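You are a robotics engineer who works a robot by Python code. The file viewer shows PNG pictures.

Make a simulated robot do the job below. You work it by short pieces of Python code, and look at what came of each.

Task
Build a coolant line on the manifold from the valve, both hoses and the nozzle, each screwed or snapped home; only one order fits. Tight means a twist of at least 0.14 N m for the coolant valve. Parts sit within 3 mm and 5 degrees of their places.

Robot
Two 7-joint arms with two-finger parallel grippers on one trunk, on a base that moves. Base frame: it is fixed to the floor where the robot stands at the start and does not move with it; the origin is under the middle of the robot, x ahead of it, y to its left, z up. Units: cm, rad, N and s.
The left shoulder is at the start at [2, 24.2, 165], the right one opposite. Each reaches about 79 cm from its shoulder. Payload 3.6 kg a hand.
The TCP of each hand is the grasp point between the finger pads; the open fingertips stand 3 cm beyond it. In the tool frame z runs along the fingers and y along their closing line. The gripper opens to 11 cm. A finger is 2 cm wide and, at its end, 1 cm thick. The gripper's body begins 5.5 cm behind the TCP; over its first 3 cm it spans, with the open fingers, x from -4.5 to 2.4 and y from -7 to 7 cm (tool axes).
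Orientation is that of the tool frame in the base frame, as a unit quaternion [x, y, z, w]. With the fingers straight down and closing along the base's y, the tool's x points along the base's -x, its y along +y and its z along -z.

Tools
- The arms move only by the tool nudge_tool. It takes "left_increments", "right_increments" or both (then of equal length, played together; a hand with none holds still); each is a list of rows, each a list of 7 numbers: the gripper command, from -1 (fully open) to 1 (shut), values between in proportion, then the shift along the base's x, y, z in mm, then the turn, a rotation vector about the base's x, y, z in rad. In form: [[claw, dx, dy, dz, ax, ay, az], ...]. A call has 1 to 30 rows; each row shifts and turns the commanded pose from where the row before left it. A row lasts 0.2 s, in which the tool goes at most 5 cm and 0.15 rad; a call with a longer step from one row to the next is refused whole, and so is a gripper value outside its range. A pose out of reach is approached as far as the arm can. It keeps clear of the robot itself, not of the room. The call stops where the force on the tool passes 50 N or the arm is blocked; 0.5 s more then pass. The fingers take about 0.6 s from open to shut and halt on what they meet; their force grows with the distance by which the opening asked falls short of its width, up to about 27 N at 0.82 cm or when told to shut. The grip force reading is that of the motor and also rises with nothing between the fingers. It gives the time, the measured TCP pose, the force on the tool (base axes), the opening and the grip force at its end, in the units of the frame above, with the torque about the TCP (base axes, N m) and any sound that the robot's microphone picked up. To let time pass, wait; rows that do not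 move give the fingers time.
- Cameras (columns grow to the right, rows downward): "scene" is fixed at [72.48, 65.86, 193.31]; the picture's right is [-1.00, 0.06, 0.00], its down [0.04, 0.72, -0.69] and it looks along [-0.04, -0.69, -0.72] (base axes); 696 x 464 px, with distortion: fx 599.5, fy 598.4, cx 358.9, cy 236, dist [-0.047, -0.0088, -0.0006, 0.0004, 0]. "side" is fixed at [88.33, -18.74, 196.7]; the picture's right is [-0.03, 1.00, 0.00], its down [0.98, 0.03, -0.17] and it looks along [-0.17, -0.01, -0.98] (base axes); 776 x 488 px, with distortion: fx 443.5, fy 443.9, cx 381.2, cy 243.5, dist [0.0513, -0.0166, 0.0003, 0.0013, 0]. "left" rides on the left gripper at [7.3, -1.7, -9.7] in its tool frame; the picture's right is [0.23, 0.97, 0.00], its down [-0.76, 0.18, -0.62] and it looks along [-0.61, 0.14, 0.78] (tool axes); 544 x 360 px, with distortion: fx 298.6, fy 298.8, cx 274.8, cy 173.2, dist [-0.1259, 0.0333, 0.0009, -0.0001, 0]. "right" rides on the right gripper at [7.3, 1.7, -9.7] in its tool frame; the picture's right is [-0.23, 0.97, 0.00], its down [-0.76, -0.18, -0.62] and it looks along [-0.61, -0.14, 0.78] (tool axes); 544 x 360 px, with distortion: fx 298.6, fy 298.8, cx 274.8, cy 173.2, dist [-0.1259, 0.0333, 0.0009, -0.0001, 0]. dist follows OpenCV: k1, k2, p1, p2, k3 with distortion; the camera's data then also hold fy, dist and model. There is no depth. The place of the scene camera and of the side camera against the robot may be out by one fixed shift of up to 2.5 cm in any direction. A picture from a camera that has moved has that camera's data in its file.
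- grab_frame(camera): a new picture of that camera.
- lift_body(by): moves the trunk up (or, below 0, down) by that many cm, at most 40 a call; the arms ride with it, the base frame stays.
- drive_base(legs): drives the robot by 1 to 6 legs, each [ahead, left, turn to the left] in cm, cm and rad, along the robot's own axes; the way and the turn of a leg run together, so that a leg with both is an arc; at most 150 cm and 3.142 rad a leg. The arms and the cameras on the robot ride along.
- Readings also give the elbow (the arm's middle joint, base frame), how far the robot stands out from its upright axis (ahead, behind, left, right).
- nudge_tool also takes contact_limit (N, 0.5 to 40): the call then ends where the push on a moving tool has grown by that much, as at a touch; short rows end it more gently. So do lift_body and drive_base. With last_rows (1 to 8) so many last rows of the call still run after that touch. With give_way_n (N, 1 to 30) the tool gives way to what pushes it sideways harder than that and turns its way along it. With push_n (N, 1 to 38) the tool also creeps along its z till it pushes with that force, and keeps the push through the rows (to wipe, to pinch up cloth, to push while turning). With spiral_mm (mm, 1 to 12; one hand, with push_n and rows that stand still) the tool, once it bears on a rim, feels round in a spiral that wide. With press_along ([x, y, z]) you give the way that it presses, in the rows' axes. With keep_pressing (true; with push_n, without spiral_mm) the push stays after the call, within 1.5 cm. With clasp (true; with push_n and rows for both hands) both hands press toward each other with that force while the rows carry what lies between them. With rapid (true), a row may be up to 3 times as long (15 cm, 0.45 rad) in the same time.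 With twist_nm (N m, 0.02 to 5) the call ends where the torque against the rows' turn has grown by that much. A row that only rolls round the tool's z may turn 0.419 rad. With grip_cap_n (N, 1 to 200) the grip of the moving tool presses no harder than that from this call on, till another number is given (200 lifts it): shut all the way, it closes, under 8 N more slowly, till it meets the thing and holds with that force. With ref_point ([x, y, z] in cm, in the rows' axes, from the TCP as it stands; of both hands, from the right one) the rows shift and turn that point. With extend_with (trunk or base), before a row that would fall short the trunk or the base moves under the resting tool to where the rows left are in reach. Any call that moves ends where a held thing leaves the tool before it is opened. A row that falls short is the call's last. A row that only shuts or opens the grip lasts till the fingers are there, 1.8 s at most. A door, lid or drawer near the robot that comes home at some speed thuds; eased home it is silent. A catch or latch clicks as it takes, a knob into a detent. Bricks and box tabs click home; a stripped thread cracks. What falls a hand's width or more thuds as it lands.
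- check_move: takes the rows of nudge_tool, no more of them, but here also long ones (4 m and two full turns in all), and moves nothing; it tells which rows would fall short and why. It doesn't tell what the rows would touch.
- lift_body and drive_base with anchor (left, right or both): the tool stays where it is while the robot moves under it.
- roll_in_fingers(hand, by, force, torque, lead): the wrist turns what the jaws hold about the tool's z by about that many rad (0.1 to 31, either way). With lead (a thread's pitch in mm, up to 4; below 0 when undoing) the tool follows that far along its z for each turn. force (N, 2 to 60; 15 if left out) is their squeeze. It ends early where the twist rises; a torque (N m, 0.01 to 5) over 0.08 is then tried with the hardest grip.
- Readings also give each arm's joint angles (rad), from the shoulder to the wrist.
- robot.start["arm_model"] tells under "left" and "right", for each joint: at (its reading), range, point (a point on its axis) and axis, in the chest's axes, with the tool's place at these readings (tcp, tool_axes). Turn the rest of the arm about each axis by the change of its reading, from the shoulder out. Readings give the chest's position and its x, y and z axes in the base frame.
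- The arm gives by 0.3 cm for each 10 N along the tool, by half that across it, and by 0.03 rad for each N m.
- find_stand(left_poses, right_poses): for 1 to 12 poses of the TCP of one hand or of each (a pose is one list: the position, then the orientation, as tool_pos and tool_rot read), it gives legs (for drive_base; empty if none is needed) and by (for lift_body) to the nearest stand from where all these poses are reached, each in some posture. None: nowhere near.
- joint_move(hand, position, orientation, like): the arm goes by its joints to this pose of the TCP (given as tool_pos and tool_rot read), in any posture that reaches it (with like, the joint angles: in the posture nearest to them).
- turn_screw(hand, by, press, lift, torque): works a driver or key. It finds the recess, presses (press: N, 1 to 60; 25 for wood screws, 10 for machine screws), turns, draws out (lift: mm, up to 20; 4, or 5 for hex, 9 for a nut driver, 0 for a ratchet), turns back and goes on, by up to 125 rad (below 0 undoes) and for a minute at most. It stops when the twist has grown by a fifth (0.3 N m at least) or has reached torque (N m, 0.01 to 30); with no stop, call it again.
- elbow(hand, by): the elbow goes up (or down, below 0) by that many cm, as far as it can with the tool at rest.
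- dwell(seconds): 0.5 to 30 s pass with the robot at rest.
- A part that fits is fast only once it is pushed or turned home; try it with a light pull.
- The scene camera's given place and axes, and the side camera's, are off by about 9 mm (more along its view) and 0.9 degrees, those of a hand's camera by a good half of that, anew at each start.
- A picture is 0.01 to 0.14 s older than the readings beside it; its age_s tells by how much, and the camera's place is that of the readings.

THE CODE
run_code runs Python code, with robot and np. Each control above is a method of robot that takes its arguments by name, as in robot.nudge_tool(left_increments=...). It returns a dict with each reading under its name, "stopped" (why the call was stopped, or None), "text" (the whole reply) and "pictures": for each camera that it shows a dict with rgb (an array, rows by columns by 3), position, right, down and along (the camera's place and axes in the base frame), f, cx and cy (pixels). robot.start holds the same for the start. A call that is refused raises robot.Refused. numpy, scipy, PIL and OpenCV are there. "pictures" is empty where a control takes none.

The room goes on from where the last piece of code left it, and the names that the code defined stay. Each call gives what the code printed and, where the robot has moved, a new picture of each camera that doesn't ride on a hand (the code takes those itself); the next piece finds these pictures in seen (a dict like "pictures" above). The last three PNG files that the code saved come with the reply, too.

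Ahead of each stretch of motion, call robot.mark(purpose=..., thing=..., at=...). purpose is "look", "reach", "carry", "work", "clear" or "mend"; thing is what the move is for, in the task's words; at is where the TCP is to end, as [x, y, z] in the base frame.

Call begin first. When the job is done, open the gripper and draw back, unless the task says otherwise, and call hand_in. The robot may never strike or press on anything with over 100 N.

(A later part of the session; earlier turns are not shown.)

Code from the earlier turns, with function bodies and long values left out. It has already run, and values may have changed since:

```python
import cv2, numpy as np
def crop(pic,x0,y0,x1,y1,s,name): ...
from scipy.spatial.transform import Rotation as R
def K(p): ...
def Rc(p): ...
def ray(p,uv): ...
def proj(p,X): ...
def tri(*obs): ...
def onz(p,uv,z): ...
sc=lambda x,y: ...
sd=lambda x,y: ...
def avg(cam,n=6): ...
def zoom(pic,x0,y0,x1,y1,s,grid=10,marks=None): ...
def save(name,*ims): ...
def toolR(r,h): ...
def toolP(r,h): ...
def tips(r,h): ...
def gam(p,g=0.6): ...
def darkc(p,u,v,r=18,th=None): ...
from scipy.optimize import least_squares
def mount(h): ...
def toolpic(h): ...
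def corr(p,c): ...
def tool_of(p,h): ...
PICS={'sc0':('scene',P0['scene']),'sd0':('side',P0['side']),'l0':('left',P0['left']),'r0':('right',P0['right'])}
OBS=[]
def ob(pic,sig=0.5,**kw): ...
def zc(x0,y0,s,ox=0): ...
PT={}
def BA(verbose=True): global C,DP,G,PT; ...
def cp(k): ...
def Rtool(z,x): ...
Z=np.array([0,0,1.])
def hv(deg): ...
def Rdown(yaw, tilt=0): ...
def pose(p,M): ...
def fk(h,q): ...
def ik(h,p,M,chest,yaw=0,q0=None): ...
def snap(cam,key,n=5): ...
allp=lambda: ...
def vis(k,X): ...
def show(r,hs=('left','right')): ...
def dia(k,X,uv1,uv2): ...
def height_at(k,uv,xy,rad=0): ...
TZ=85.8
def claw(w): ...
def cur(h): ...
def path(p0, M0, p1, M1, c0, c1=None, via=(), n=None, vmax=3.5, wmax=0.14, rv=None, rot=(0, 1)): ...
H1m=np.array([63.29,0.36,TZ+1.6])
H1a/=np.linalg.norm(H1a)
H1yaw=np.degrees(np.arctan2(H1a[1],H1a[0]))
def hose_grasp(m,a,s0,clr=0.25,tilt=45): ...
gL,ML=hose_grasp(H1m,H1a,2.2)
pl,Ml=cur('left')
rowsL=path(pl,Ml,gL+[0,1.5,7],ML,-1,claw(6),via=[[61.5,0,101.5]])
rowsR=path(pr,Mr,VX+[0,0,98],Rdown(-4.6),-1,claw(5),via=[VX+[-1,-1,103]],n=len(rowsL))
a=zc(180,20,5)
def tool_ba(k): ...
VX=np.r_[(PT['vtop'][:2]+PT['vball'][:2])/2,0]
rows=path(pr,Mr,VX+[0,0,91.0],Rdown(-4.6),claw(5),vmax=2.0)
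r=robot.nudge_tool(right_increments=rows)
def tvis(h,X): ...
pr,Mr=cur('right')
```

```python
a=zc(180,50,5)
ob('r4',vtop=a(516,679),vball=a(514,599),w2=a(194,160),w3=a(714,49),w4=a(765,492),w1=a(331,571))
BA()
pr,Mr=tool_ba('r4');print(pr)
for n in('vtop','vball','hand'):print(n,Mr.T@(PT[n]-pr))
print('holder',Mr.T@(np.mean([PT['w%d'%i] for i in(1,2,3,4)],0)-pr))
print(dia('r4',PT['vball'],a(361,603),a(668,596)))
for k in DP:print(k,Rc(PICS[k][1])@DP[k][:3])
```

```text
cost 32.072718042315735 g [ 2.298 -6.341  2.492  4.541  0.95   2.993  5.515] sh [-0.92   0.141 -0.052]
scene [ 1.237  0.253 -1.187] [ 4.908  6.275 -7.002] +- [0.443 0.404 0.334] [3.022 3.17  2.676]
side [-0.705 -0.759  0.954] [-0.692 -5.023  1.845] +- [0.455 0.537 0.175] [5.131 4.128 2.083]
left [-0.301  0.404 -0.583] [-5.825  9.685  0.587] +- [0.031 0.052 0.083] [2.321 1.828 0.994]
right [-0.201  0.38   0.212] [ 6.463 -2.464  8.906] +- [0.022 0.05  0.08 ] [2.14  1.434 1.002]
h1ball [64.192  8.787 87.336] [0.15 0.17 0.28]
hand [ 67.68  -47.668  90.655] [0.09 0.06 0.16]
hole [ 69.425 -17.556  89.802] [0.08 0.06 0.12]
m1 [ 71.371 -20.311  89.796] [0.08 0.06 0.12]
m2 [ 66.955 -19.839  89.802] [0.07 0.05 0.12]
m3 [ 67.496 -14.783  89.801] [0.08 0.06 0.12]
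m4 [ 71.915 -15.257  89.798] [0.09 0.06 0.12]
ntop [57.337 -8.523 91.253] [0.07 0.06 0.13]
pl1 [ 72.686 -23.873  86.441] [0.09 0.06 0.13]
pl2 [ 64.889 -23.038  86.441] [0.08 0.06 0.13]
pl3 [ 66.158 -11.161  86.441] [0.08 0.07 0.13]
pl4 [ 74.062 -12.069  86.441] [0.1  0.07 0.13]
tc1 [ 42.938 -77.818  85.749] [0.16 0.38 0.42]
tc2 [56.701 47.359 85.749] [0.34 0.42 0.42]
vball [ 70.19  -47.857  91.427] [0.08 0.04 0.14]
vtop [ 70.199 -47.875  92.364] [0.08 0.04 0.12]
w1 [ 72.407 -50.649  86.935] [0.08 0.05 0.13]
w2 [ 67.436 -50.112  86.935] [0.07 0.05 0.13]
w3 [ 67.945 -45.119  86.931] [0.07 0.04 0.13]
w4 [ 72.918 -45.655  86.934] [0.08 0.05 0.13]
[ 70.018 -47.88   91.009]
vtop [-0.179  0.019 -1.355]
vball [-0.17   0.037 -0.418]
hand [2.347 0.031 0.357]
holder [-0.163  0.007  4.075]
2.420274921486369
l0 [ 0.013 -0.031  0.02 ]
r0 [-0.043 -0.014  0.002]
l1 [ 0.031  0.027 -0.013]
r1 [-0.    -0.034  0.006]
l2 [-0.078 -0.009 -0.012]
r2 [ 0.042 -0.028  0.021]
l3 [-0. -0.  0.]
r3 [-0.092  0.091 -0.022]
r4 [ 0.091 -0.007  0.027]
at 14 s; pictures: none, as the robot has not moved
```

```python
r=robot.nudge_tool(right_increments=[[claw(4),1.7,0,0,0,0,0],[1,0,0,0,0,0,0],[1,0,0,0,0,0,0]]);show(r,['right'])
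snap('right','r5')
save('b.png',zoom(PICS['r5'][1],180,50,380,230,5,grid=20,marks=tvis('right',[[0,0,-1.355],[0,0,-.42]])))
pr,Mr=cur('right');print(pr)
HOLE=PT['hole'].copy()
p0=np.array([70.19,-47.87,91.0])
tgt=np.r_[HOLE[:2],96.5]
rows=[[1,0,0,6,0,0,0],[1,0,0,12,0,0,0]]+path(p0+[0,0,1.8],Mr,tgt,None,1,via=[p0+[0,0,10],tgt+[0,-3,5]],rv=[0,0,np.radians(215)],n=28,rot=(-0.06,1.06))
print(np.array(rows).sum(0),np.abs(rows).max(0))
print(robot.check_move(right_increments=rows)['text'])
```

```text
time_s: 14.7
right_tool_pos: [70.33, -47.91, 91.16]
right_tool_rot: [0.043, 0.999, 0.0, -0.003]
right_wrist_force: [0.2, -0.5, 1.2]
right_mean force: [0.0, 0.09, 1.09]
right_wrist_torque: [-0.03, 0.05, 0.01]
right_width: 2.36
right_grip_force: 26.7
right_joint angles: [0.604, 0.628, -0.84, 1.466, 1.391, -1.805, 1.211]
right_elbow: [44.88, -61.24, 114.63]
right joints allow a turn about the tool's z of: [2.443, -4.189]
chest position: [27.45, -20.42, 135.87]
[ 70.309 -47.872  91.106]
[ 30.     -7.649 303.136  55.      0.      0.      3.65 ] [ 1.     0.511 19.339 12.     0.     0.     0.136]
every row is in reach
at 15 s; pictures: scene, side, b.png
```

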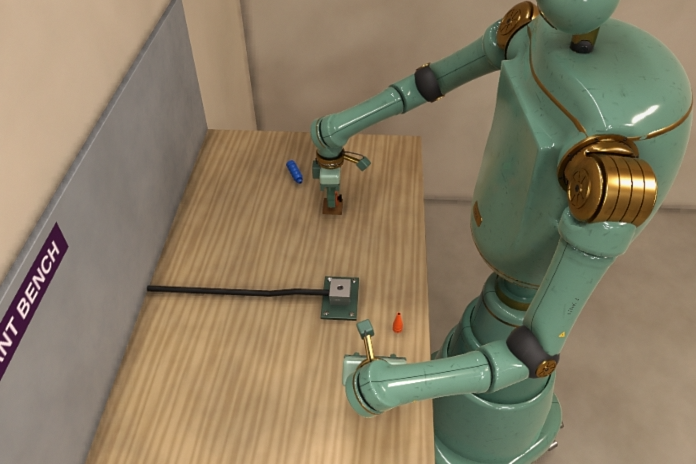

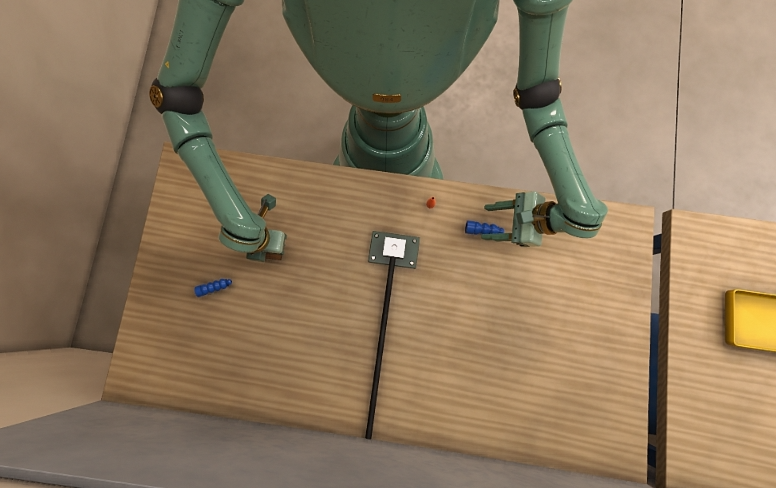

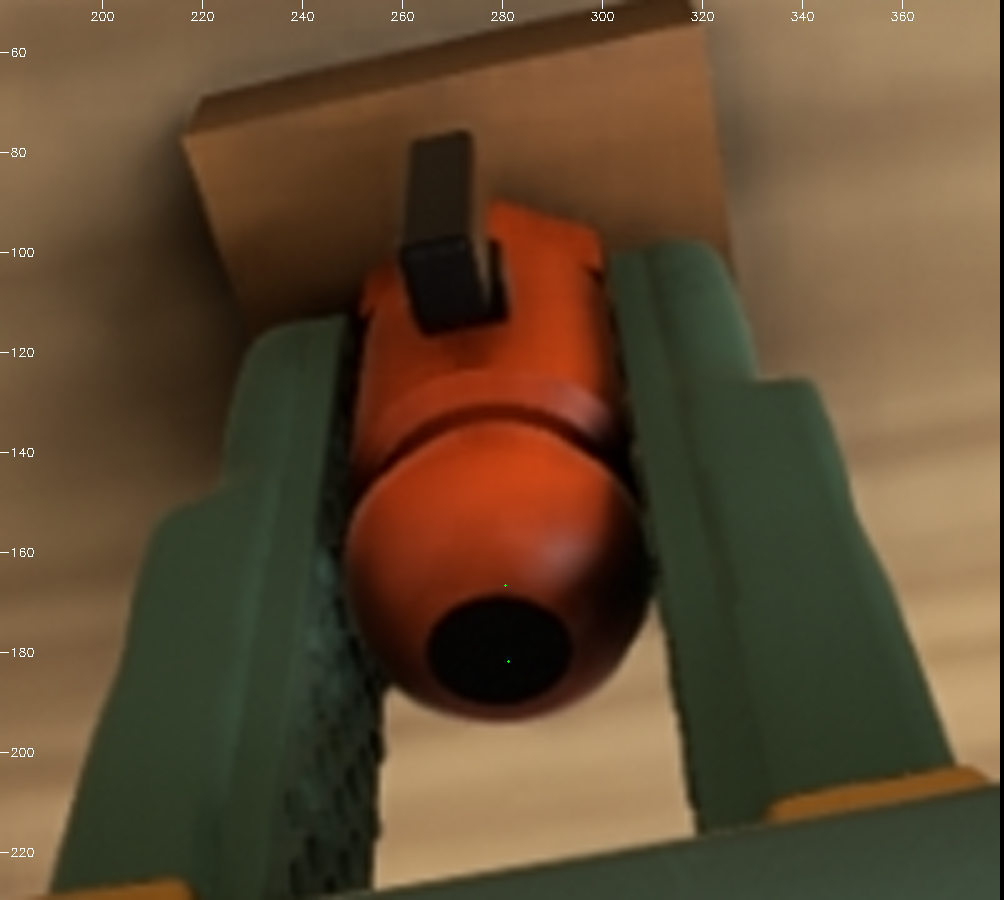

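```python
robot.mark(purpose='carry',thing='coolant valve',at=list(map(float,tgt)))
r=robot.nudge_tool(right_increments=rows);show(r,['right'])
snap('right','r6');print(cur('right'))
save('b.png',zoom(PICS['r6'][1],160,20,400,220,5,grid=20,marks=np.vstack([vis('r6',allp()),tvis('right',[[0,0,-1.355],[0,0,-.42]])])))
s=avg('scene');save('a.png',zoom(s,300,180,400,330,6))
```

```text
time_s: 21.0
right_tool_pos: [69.44, -17.61, 96.49]
right_tool_rot: [0.978, 0.209, 0.003, 0.002]
right_wrist_force: [0.7, 0.2, -0.4]
right_wrist_torque: [0.0, 0.01, -0.01]
right_width: 2.36
right_grip_force: 27.0
right_joint angles: [0.895, -0.003, -1.196, 1.236, 1.422, -1.979, -1.841]
right_elbow: [53.81, -42.04, 116.25]
right joints allow a turn about the tool's z of: [4.538, -1.047]
chest position: [27.49, -20.39, 135.88]
(array([ 69.499, -17.589,  96.516]), array([[ 0.913,  0.409,  0.006],
       [ 0.409, -0.913, -0.003],
       [ 0.004,  0.006, -1.   ]]))
at 21 s; pictures: scene, side, b.png, a.png
```

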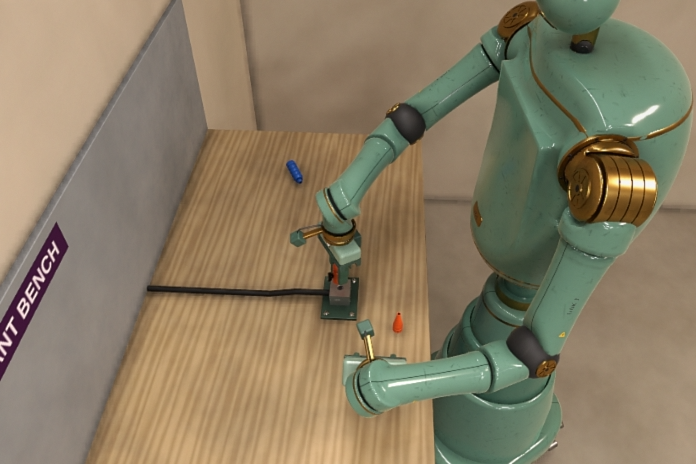

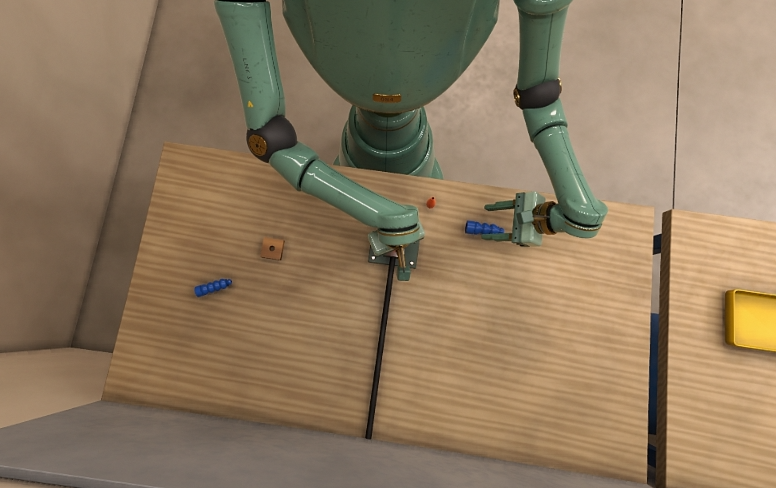

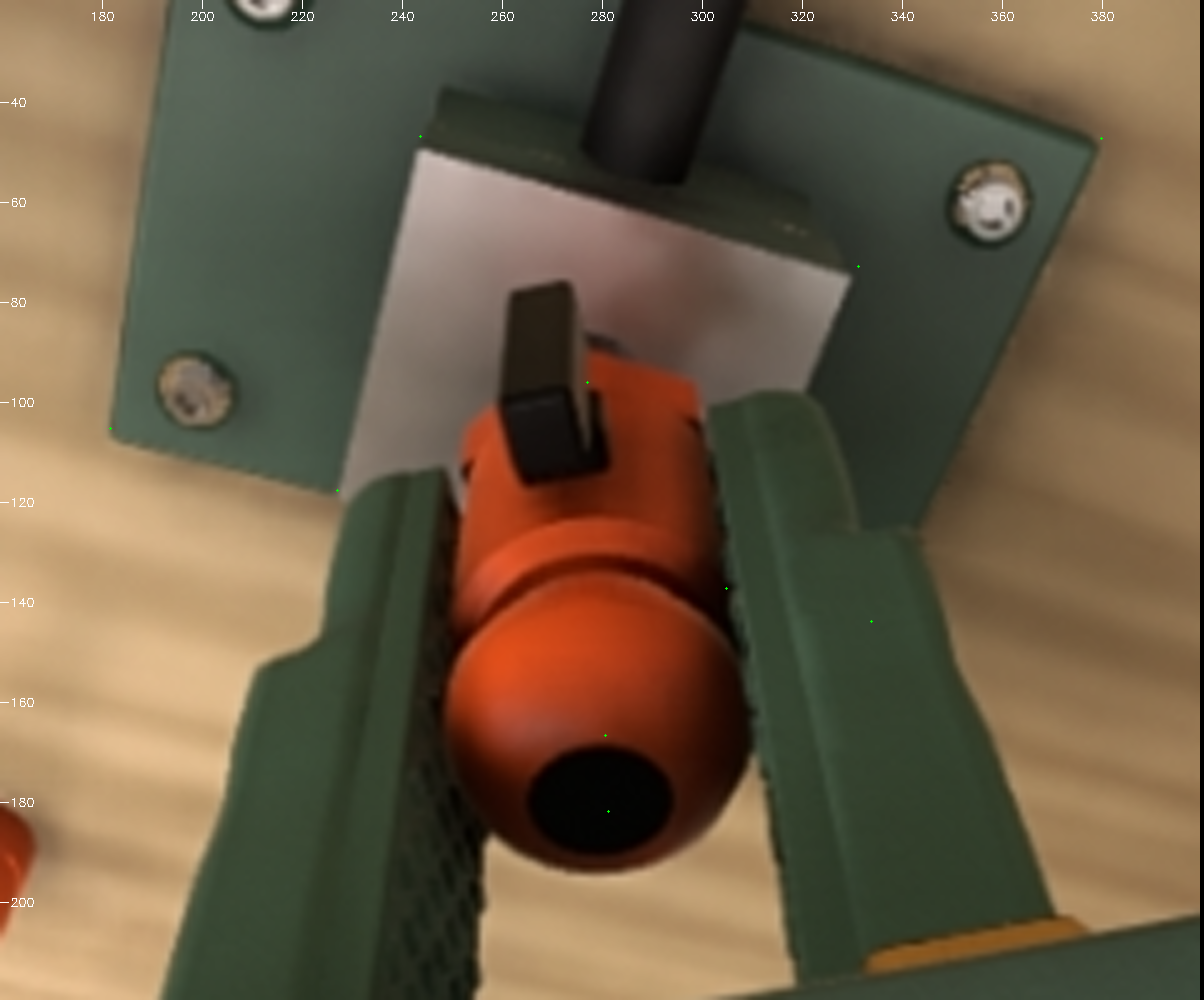

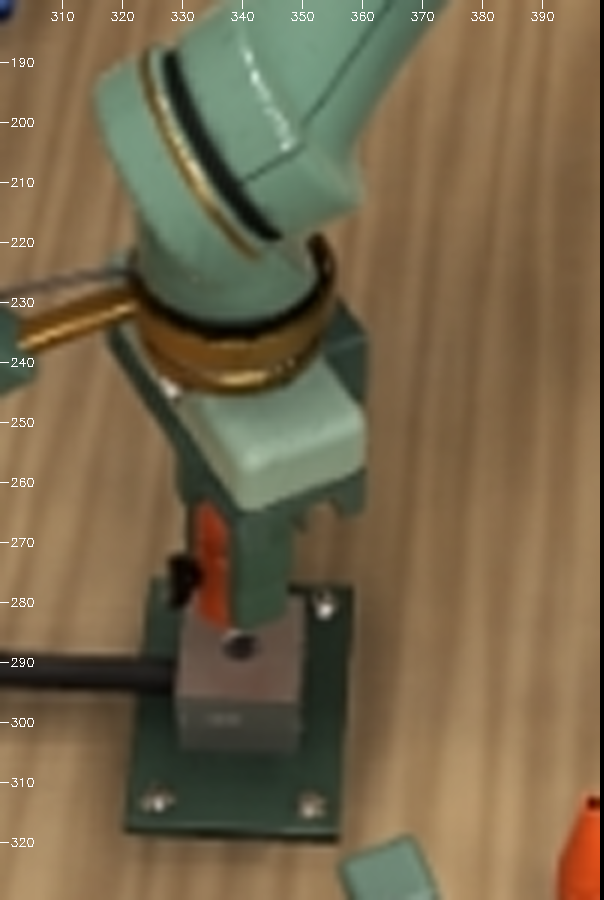

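```python
a=zc(160,20,5)
ob('r6',m4=a(418,148),m1=a(852,275),m3=a(338,496));ob('r6',0.8,pl1=a(1103,146),pl3=a(108,440))
a=zc(180,50,5)
ob('r5',w2=a(182,137),w3=a(702,24),vtop=a(499,650),vball=a(498,570))
BA()
pr,Mr=tool_ba('r5');vin=Mr.T@(PT['vball']-pr);print('in hand',vin,Mr.T@(PT['vtop']-pr),Mr.T@Z)
stub=Mr.T@(np.r_[PT['vball'][:2],85.9]-pr);print(stub)
pr,Mr=tool_ba('r6');print(pr,'stub',pr+Mr@stub,'hole',PT['hole'])
```

```text
cost 35.3811754444995 g [ 2.301 -6.355  2.498  4.552  0.953  3.001  5.527] sh [-0.924  0.163 -0.156]
scene [ 1.31   0.346 -1.047] [ 5.73  6.01 -7.29] +- [0.431 0.391 0.294] [2.886 3.098 2.564]
side [-0.632 -0.683  1.02 ] [ 0.43  -5.677  1.51 ] +- [0.449 0.53  0.155] [4.967 4.07  2.018]
left [-0.303  0.408 -0.611] [-5.557  9.839  0.502] +- [0.03  0.049 0.079] [2.06  1.73  0.973]
right [-0.201  0.385  0.184] [ 6.793 -2.453  8.901] +- [0.021 0.048 0.076] [1.866 1.362 0.968]
h1ball [64.146  8.768 87.379] [0.14 0.17 0.28]
hand [ 67.651 -47.656  90.687] [0.08 0.06 0.15]
hole [ 69.385 -17.556  89.839] [0.06 0.05 0.1 ]
m1 [ 71.326 -20.29   89.832] [0.05 0.04 0.1 ]
m2 [ 66.917 -19.837  89.839] [0.06 0.05 0.1 ]
m3 [ 67.469 -14.794  89.834] [0.05 0.04 0.1 ]
m4 [ 71.853 -15.258  89.838] [0.05 0.05 0.1 ]
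ntop [57.305 -8.532 91.291] [0.06 0.06 0.13]
pl1 [ 72.65  -23.885  86.506] [0.06 0.05 0.11]
pl2 [ 64.845 -23.032  86.506] [0.06 0.05 0.11]
pl3 [ 66.09  -11.164  86.51 ] [0.06 0.06 0.11]
pl4 [ 74.004 -12.074  86.507] [0.07 0.07 0.11]
tc1 [ 42.922 -77.812  85.781] [0.16 0.37 0.41]
tc2 [56.643 47.28  85.781] [0.33 0.4  0.41]
vball [ 70.157 -47.849  91.449] [0.07 0.04 0.12]
vtop [ 70.167 -47.865  92.402] [0.06 0.04 0.11]
w1 [ 72.373 -50.634  86.97 ] [0.06 0.05 0.12]
w2 [ 67.402 -50.092  86.969] [0.05 0.04 0.12]
w3 [ 67.926 -45.104  86.965] [0.05 0.04 0.12]
w4 [ 72.884 -45.645  86.969] [0.06 0.04 0.12]
in hand [ 0.123 -0.019 -0.391] [ 0.118 -0.035 -1.343] [ 0.007 -0.001 -1.   ]
[ 0.084 -0.014  5.158]
[ 69.595 -17.576  96.528] stub [ 69.699 -17.551  91.37 ] hole [ 69.385 -17.556  89.839]
at 21 s; pictures: none, as the robot has not moved
```

```python
robot.mark(purpose='carry',thing='coolant valve',at=[69.3,-17.58,94.4])
rows=[[1,-2.0,0,-3,0.002,0,0],[1,-1.0,-0.2,-3,0.002,0,0],[1,0,0,-4,0,0,0],[1,0,0,-3,0,0,0]]+[[1,0,0,-1.5,0,0,0]]*10
r=robot.nudge_tool(right_increments=rows,contact_limit=4);show(r,['right'])
snap('right','r7');print(cur('right'))
save('b.png',zoom(PICS['r7'][1],160,20,400,220,5,grid=20,marks=np.vstack([vis('r7',allp()),tvis('right',[[0,0,-1.355],[0,0,-.42]])])))
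```

```text
time_s: 23.6
right_tool_pos: [69.18, -17.54, 94.48]
right_tool_rot: [0.977, 0.212, 0.003, 0.001]
right_wrist_force: [-1.2, -0.6, 1.2]
right_wrist_torque: [0.02, 0.07, 0.0]
right_width: 2.36
right_grip_force: 26.6
right_joint angles: [0.869, -0.01, -1.208, 1.192, 1.372, -1.909, -1.901]
right_elbow: [53.02, -41.55, 115.65]
right joints allow a turn about the tool's z of: [4.189, -1.047]
chest position: [27.45, -20.42, 135.88]
stopped in row 10 (right hand): the force on the tool changed by as much as was asked; the commanded pose now lies on the row's line, as far along as the tool got
(array([ 69.245, -17.598,  94.465]), array([[ 0.909,  0.416,  0.005],
       [ 0.416, -0.909,  0.   ],
       [ 0.005,  0.002, -1.   ]]))
at 24 s; pictures: scene, side, b.png
```

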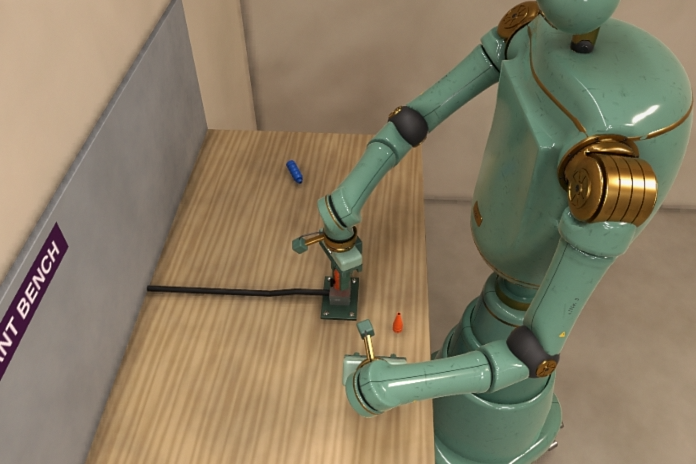

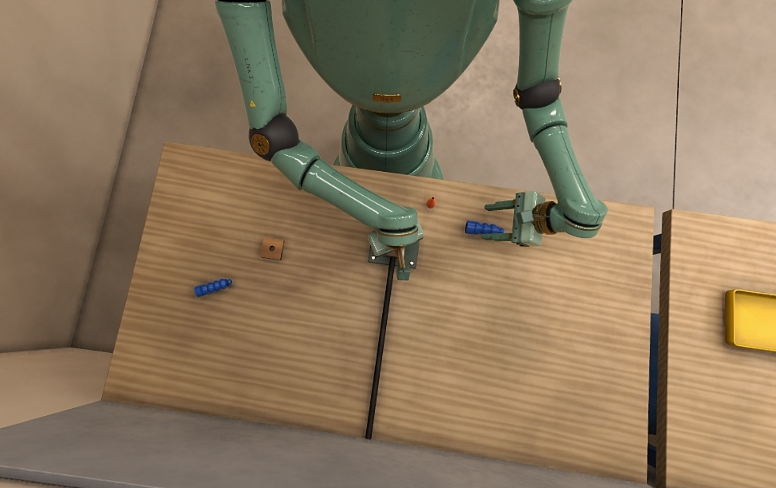

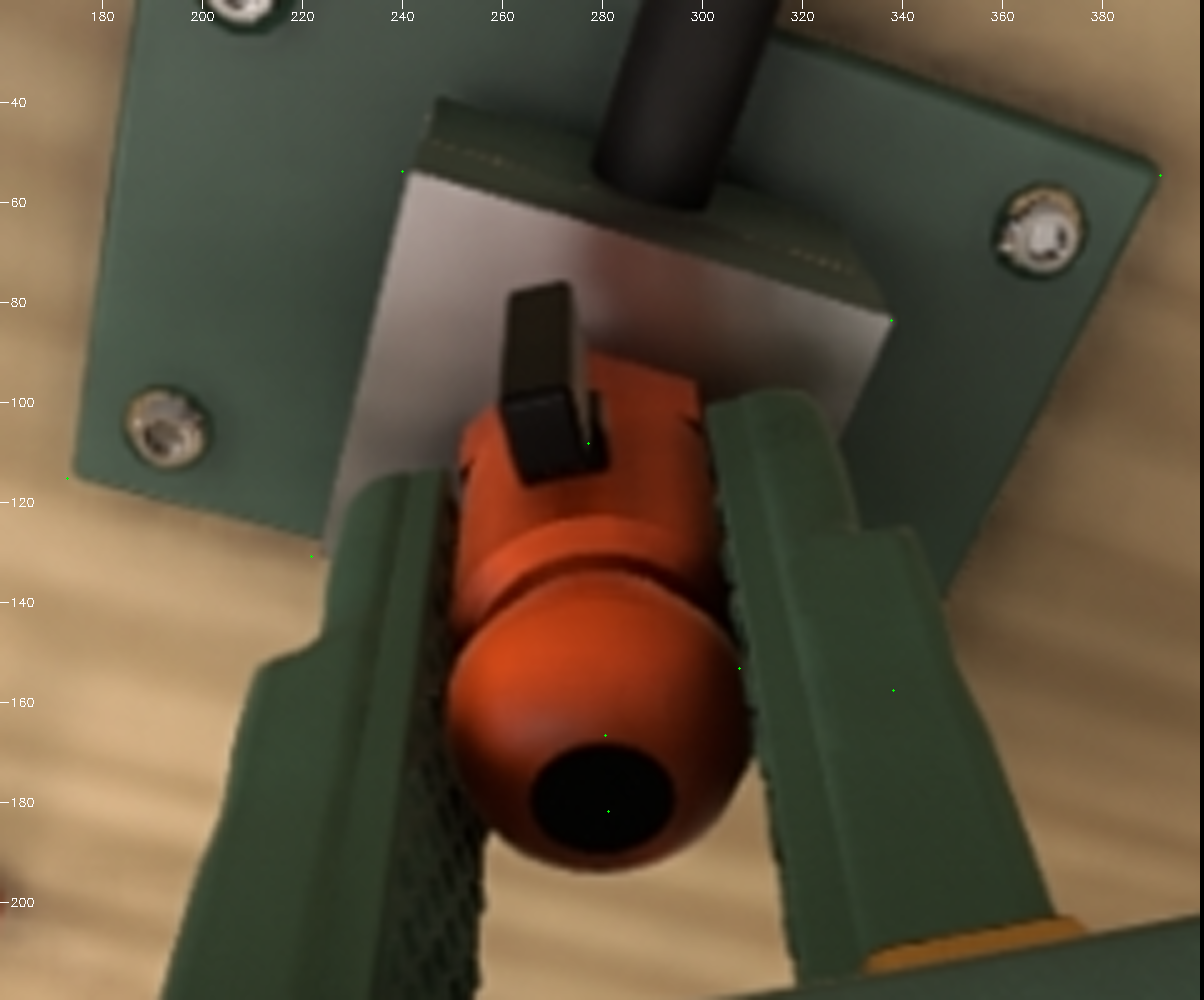

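```python
robot.mark(purpose='work',thing='coolant valve',at=[69.4,-17.56,93.95])
try:
    r=robot.nudge_tool(right_increments=[[1,0,0,0,0,0,-0.12]]+[[1,0,0,0,0,0,-0.25]]*14,push_n=4,twist_nm=0.12,ref_point=[0.08,0.04,0])
    show(r,['right'])
    snap('right','r8');print(cur('right'))
    save('b.png',zoom(PICS['r8'][1],160,20,400,220,5,grid=20,marks=np.vstack([vis('r8',allp()),tvis('right',[[0,0,-1.355],[0,0,-.42]])])))
except robot.Refused as e: print('refused',e)
```

```text
time_s: 26.9
right_tool_pos: [69.56, -17.58, 94.32]
right_tool_rot: [0.026, 1.0, 0.0, -0.002]
right_wrist_force: [1.3, 1.6, 2.8]
right_wrist_torque: [0.01, 0.05, 0.03]
right_width: 2.36
right_grip_force: 26.9
right_joint angles: [0.634, -0.18, -0.757, 1.169, 1.026, -2.136, 1.56]
right_elbow: [48.01, -36.91, 111.76]
right joints allow a turn about the tool's z of: [0.524, -4.712]
chest position: [27.44, -20.29, 135.8]
(array([ 69.557, -17.596,  94.406]), array([[-0.999,  0.053, -0.004],
       [ 0.053,  0.999,  0.001],
       [ 0.004,  0.001, -1.   ]]))
at 27 s; pictures: scene, side, b.png
```

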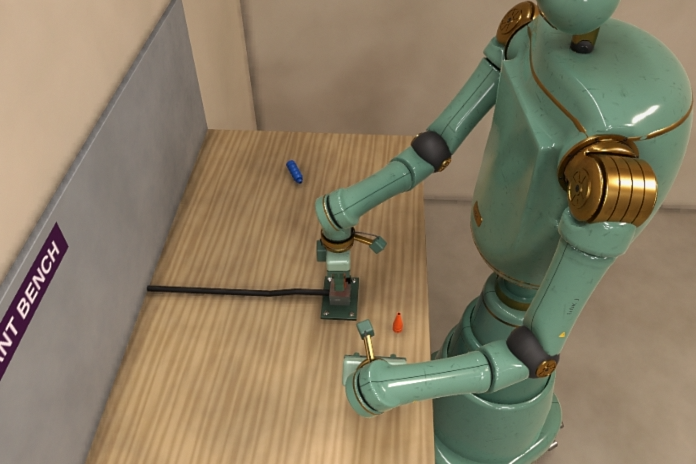

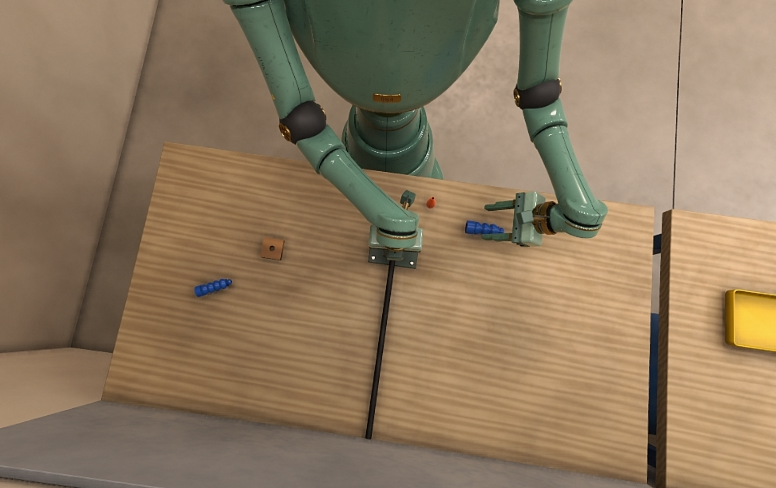

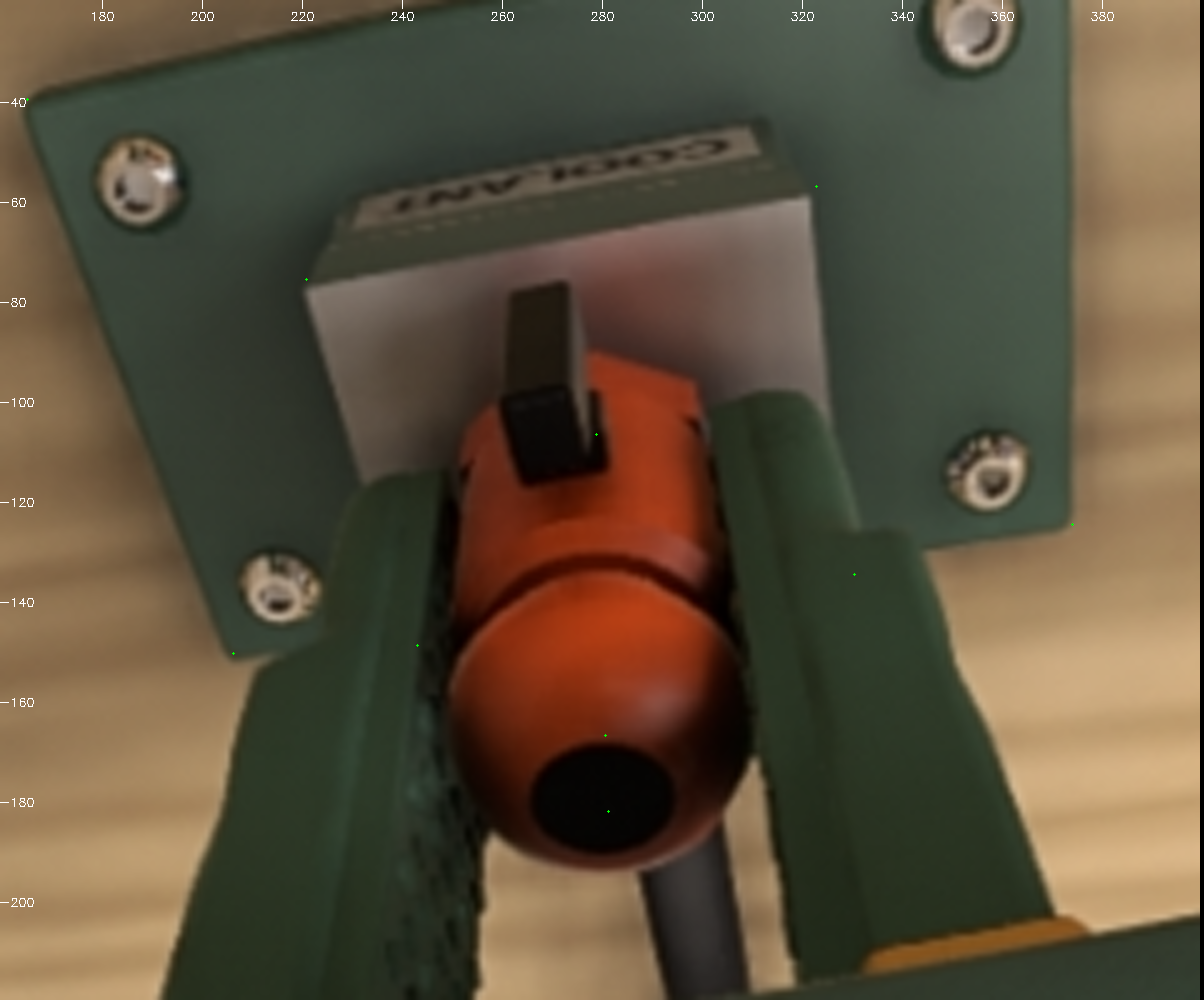

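```python
r=robot.nudge_tool(right_increments=[[1,0,0,1,0,0,0],[1,0,0,0.9,0,0,0]]+[[1,0,0,0,0,0,0]]*3);show(r,['right'])
snap('right','r9');print(cur('right'))
save('b.png',zoom(PICS['r9'][1],160,20,400,220,5,grid=20,marks=np.vstack([vis('r9',allp()),tvis('right',[[0,0,-1.355],[0,0,-.42]])])))
```

```text
time_s: 28.0
right_tool_pos: [69.56, -17.58, 94.32]
right_tool_rot: [0.027, 1.0, 0.0, -0.001]
right_wrist_force: [2.8, 0.7, 1.0]
right_mean force: [2.17, 0.39, 0.97]
right_wrist_torque: [-0.02, 0.0, -0.02]
right_width: 2.36
right_grip_force: 26.8
right_joint angles: [0.634, -0.182, -0.757, 1.169, 1.025, -2.136, 1.56]
right_elbow: [48.01, -36.91, 111.76]
right joints allow a turn about the tool's z of: [0.524, -4.712]
chest position: [27.47, -20.32, 135.8]
(array([ 69.557, -17.594,  94.407]), array([[-0.999,  0.054, -0.003],
       [ 0.054,  0.999,  0.001],
       [ 0.003,  0.   , -1.   ]]))
at 28 s; pictures: scene, side, b.png
```

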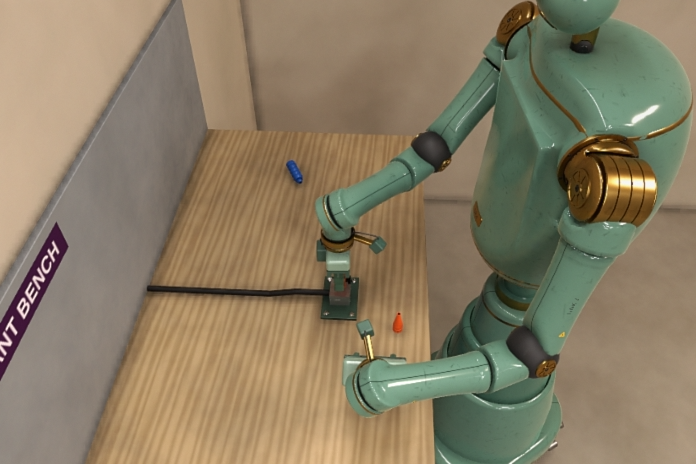

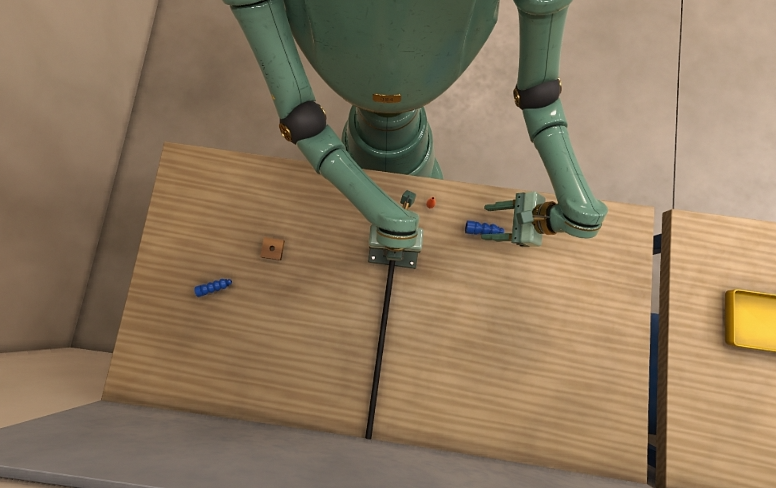

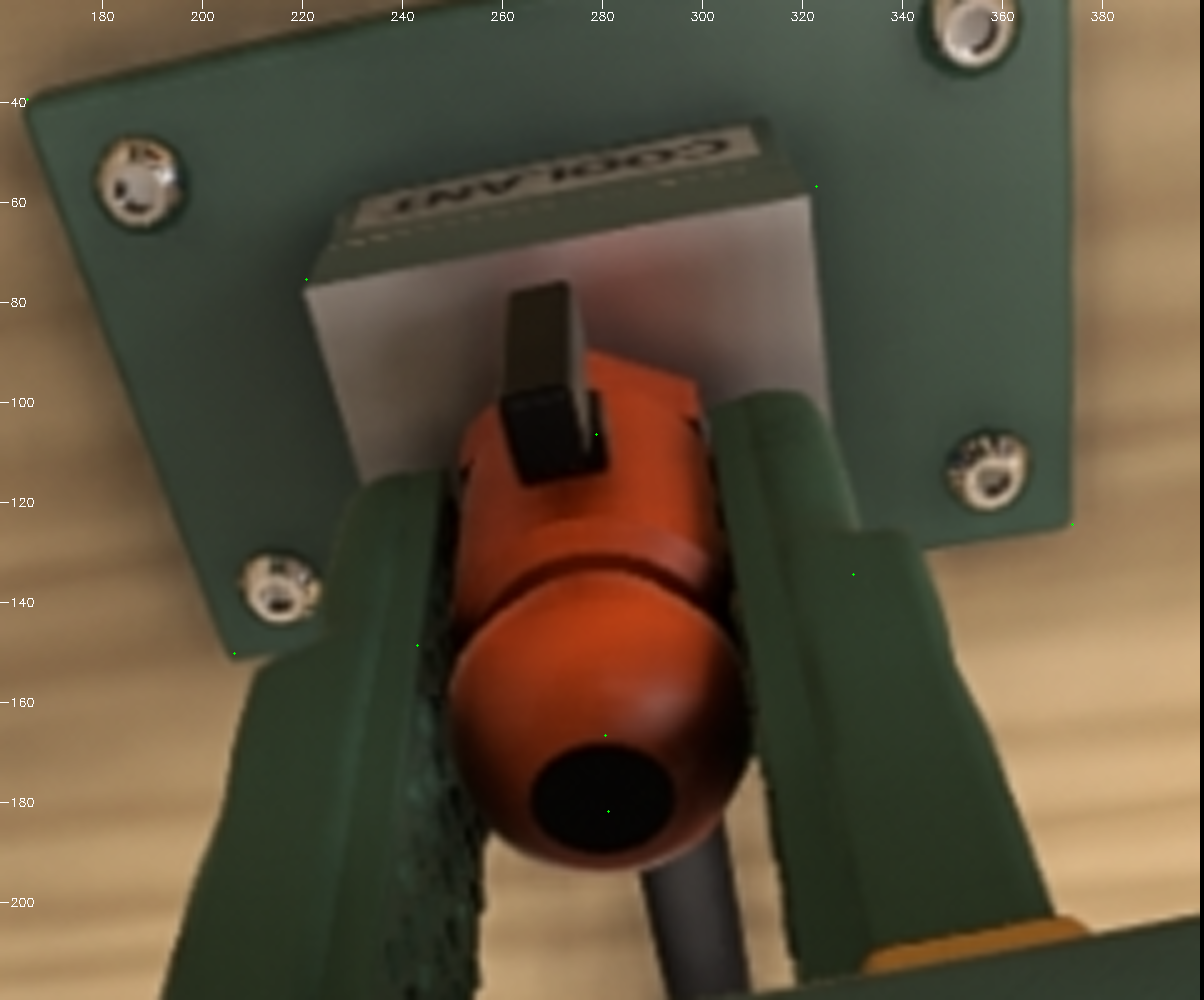

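```python
o=claw(6.6)
def back(dx=0,dy=0,dz=0,ang=np.pi):
    w=np.array([0.2,0.39,0.39,0.39,0.39,0.39,0.39,0.39,0.21]);w*=ang/w.sum()
    return [[o,0,0,0,0,0,0]]+([[o,dx,dy,dz,0,0,0]] if dx or dy or dz else [])+[[o,0,0,0,0,0,float(x)] for x in w]
r=robot.nudge_tool(right_increments=back(dx=-0.6));show(r,['right'])
snap('right','r10');print(cur('right'))
save('b.png',zoom(PICS['r10'][1],160,20,400,220,5,grid=20,marks=np.vstack([vis('r10',allp()),tvis('right',[[0,0,-1.355],[0,0,-.42]])])))
s=avg('scene');save('a.png',zoom(s,310,250,370,325,10))
```

```text
time_s: 30.9
right_tool_pos: [69.36, -17.52, 94.56]
right_tool_rot: [1.0, -0.024, 0.003, 0.001]
right_wrist_force: [0.3, 0.3, -0.3]
right_wrist_torque: [-0.03, 0.0, -0.01]
right_width: 6.55
right_grip_force: 0.1
right_joint angles: [0.848, -0.024, -1.164, 1.182, 1.342, -1.936, -1.438]
right_elbow: [52.81, -41.23, 115.1]
right joints allow a turn about the tool's z of: [3.665, -1.571]
chest position: [27.45, -20.32, 135.8]
(array([ 69.434, -17.537,  94.491]), array([[ 0.999, -0.047,  0.006],
       [-0.047, -0.999, -0.002],
       [ 0.006,  0.001, -1.   ]]))
at 31 s; pictures: scene, side, b.png, a.png
```

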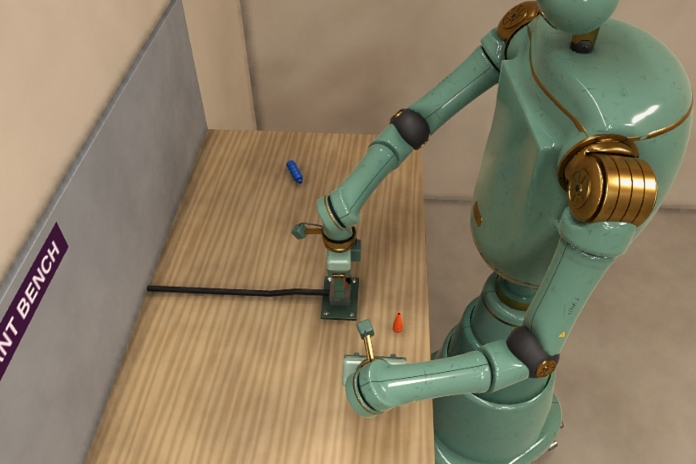

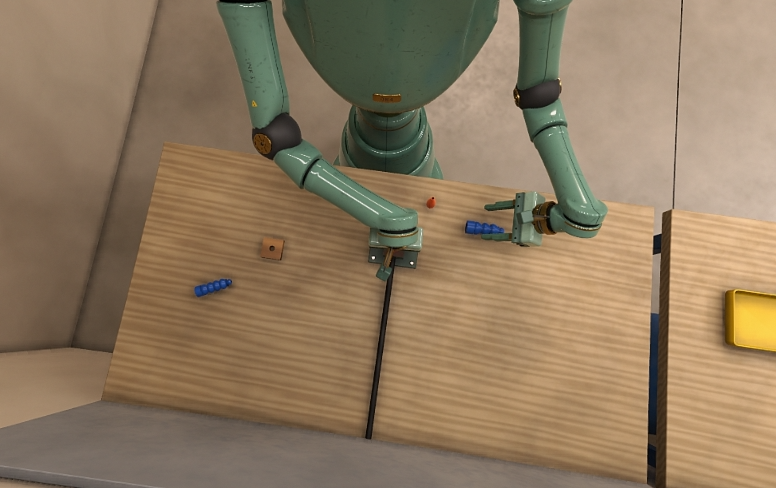

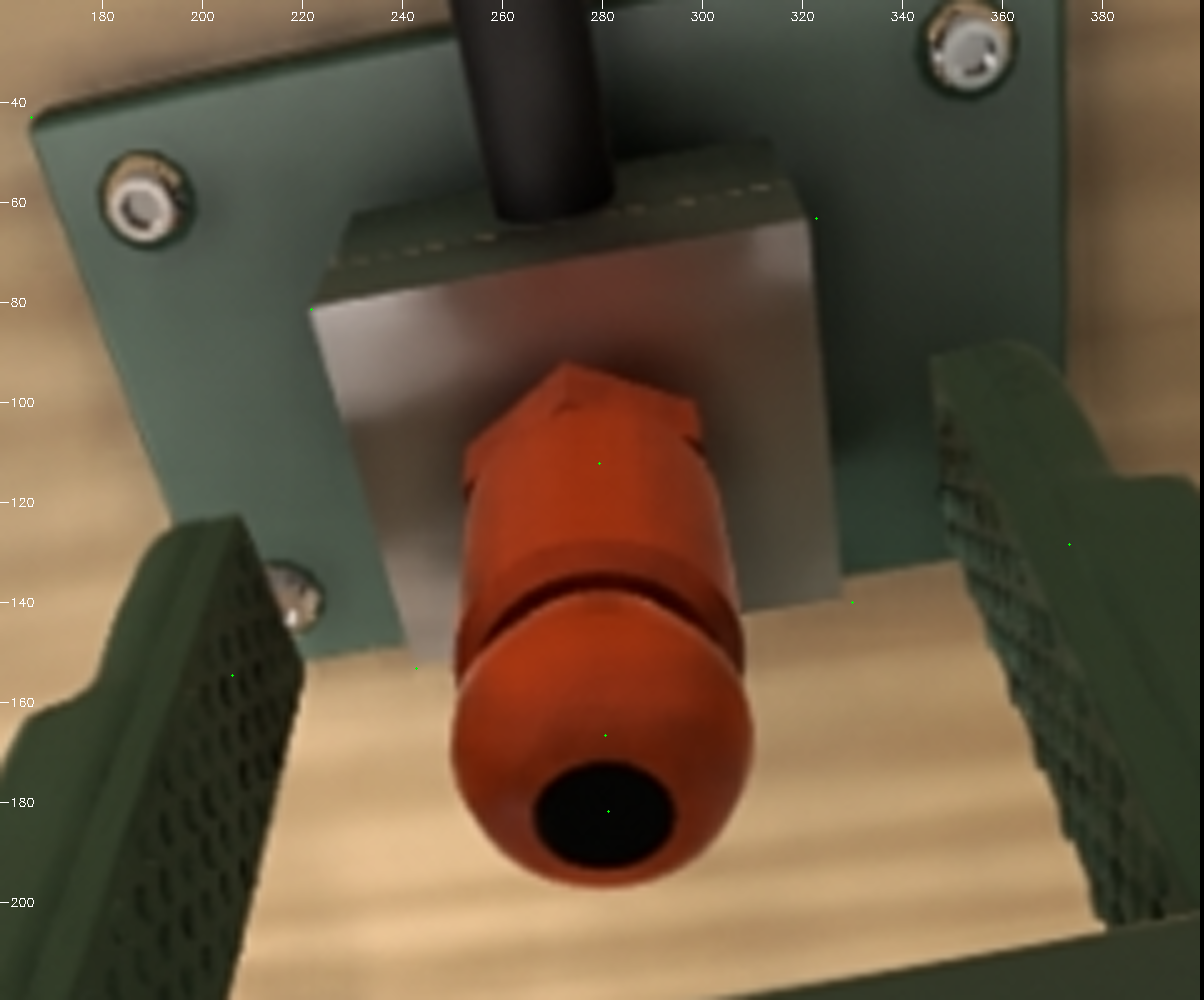

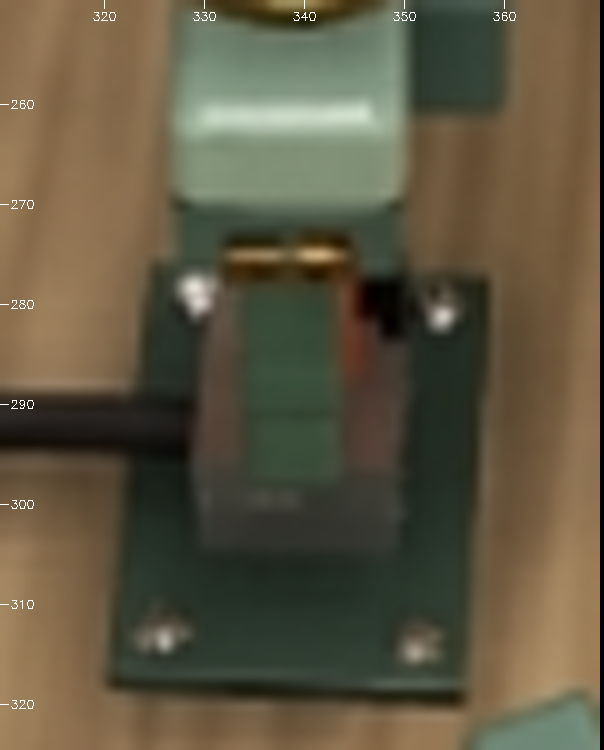

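```python
a=zc(160,20,5)
ob('r7',m4=a(409,170),m1=a(893,319));ob('r8',m2=a(304,289),m3=a(811,196));ob('r8',0.8,pl2=a(20,104),pl1=a(229,662),pl4=a(1073,528))
ob('r10',m4=a(309,307),m1=a(808,221),m2=a(843,596),m3=a(412,666));ob('r10',0.8,pl4=a(27,125))
def disc(k,u=280,v=182,rr=22):
    im=PICS[k][1]['rgb'][v-rr:v+rr,u-rr:u+rr,0].astype(float);m=(im<45).astype(np.uint8)
    n,l,st,c=cv2.connectedComponentsWithStats(m);i=l[rr,rr];return c[i]+[u-rr,v-rr],st[i,4]
def track(k0,k1,uv,w=9,s=10):
    A=cv2.cvtColor(PICS[k0][1]['rgb'],cv2.COLOR_RGB2GRAY);B=cv2.cvtColor(PICS[k1][1]['rgb'],cv2.COLOR_RGB2GRAY)
    u,v=int(round(uv[0])),int(round(uv[1]));up=lambda x:cv2.resize(x,None,fx=5,fy=5,interpolation=cv2.INTER_CUBIC)
    m=cv2.matchTemplate(up(B[v-w-s:v+w+s,u-w-s:u+w+s]),up(A[v-w:v+w,u-w:u+w]),cv2.TM_CCOEFF_NORMED)
    return np.array(uv)+np.array(cv2.minMaxLoc(m)[3])/5-s
def refine(k,obs):
    q0=corr(PICS[k][1],C[PICS[k][0]])
    def f(d):
        q=dict(q0);q['position']=q0['position']+d;return np.r_[np.ravel([proj(q,X)[0]-uv for X,uv in obs])/0.3,d/0.1]
    d=least_squares(f,np.zeros(3)).x;q=dict(q0);q['position']=q0['position']+d;return q,d
def vheight(k):
    obs=[(PT[o[1]],track('r10',k,o[2])) for o in OBS if o[0]=='r10' and o[1] in('m4','m1','m2')]
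    q,d=refine(k,obs);uv,ar=disc(k);o_,d_=ray(q,uv);t=np.linalg.norm(PT['hole'][:2]-o_[:2])/np.linalg.norm(d_[:2]);return o_+t*d_,uv,ar
BA(False);print(PT['hole'],vheight('r10'))
def stroke(ang=np.pi,step=0.26,tw=0.12):
    n=int(np.ceil(ang/step));w=np.r_[0.5,np.ones(n-1),0.5];w*=ang/w.sum()
    return robot.nudge_tool(right_increments=[[1,0,0,0,0,0,0]]+[[1,0,0,0,0,0,-float(x)] for x in w],push_n=3,twist_nm=tw,grip_cap_n=14)
r=stroke();show(r,['right'])
snap('right','r11')
save('b.png',zoom(PICS['r11'][1],160,20,400,220,4,grid=20))
```

```text
[ 69.396 -17.558  89.832] (array([ 69.395, -17.562,  95.758]), array([280.485, 182.504]), np.int32(460))
time_s: 36.5
right_tool_pos: [69.29, -17.66, 94.38]
right_tool_rot: [0.027, 1.0, 0.001, -0.003]
right_wrist_force: [-3.1, 3.5, 1.6]
right_wrist_torque: [0.0, 0.01, 0.06]
right_width: 2.42
right_grip_force: 13.0
right_joint angles: [0.62, -0.185, -0.742, 1.178, 1.014, -2.147, 1.557]
right_elbow: [47.75, -36.89, 111.47]
right joints allow a turn about the tool's z of: [0.349, -4.712]
chest position: [27.4, -20.27, 135.8]
at 36 s; pictures: scene, side, b.png
```

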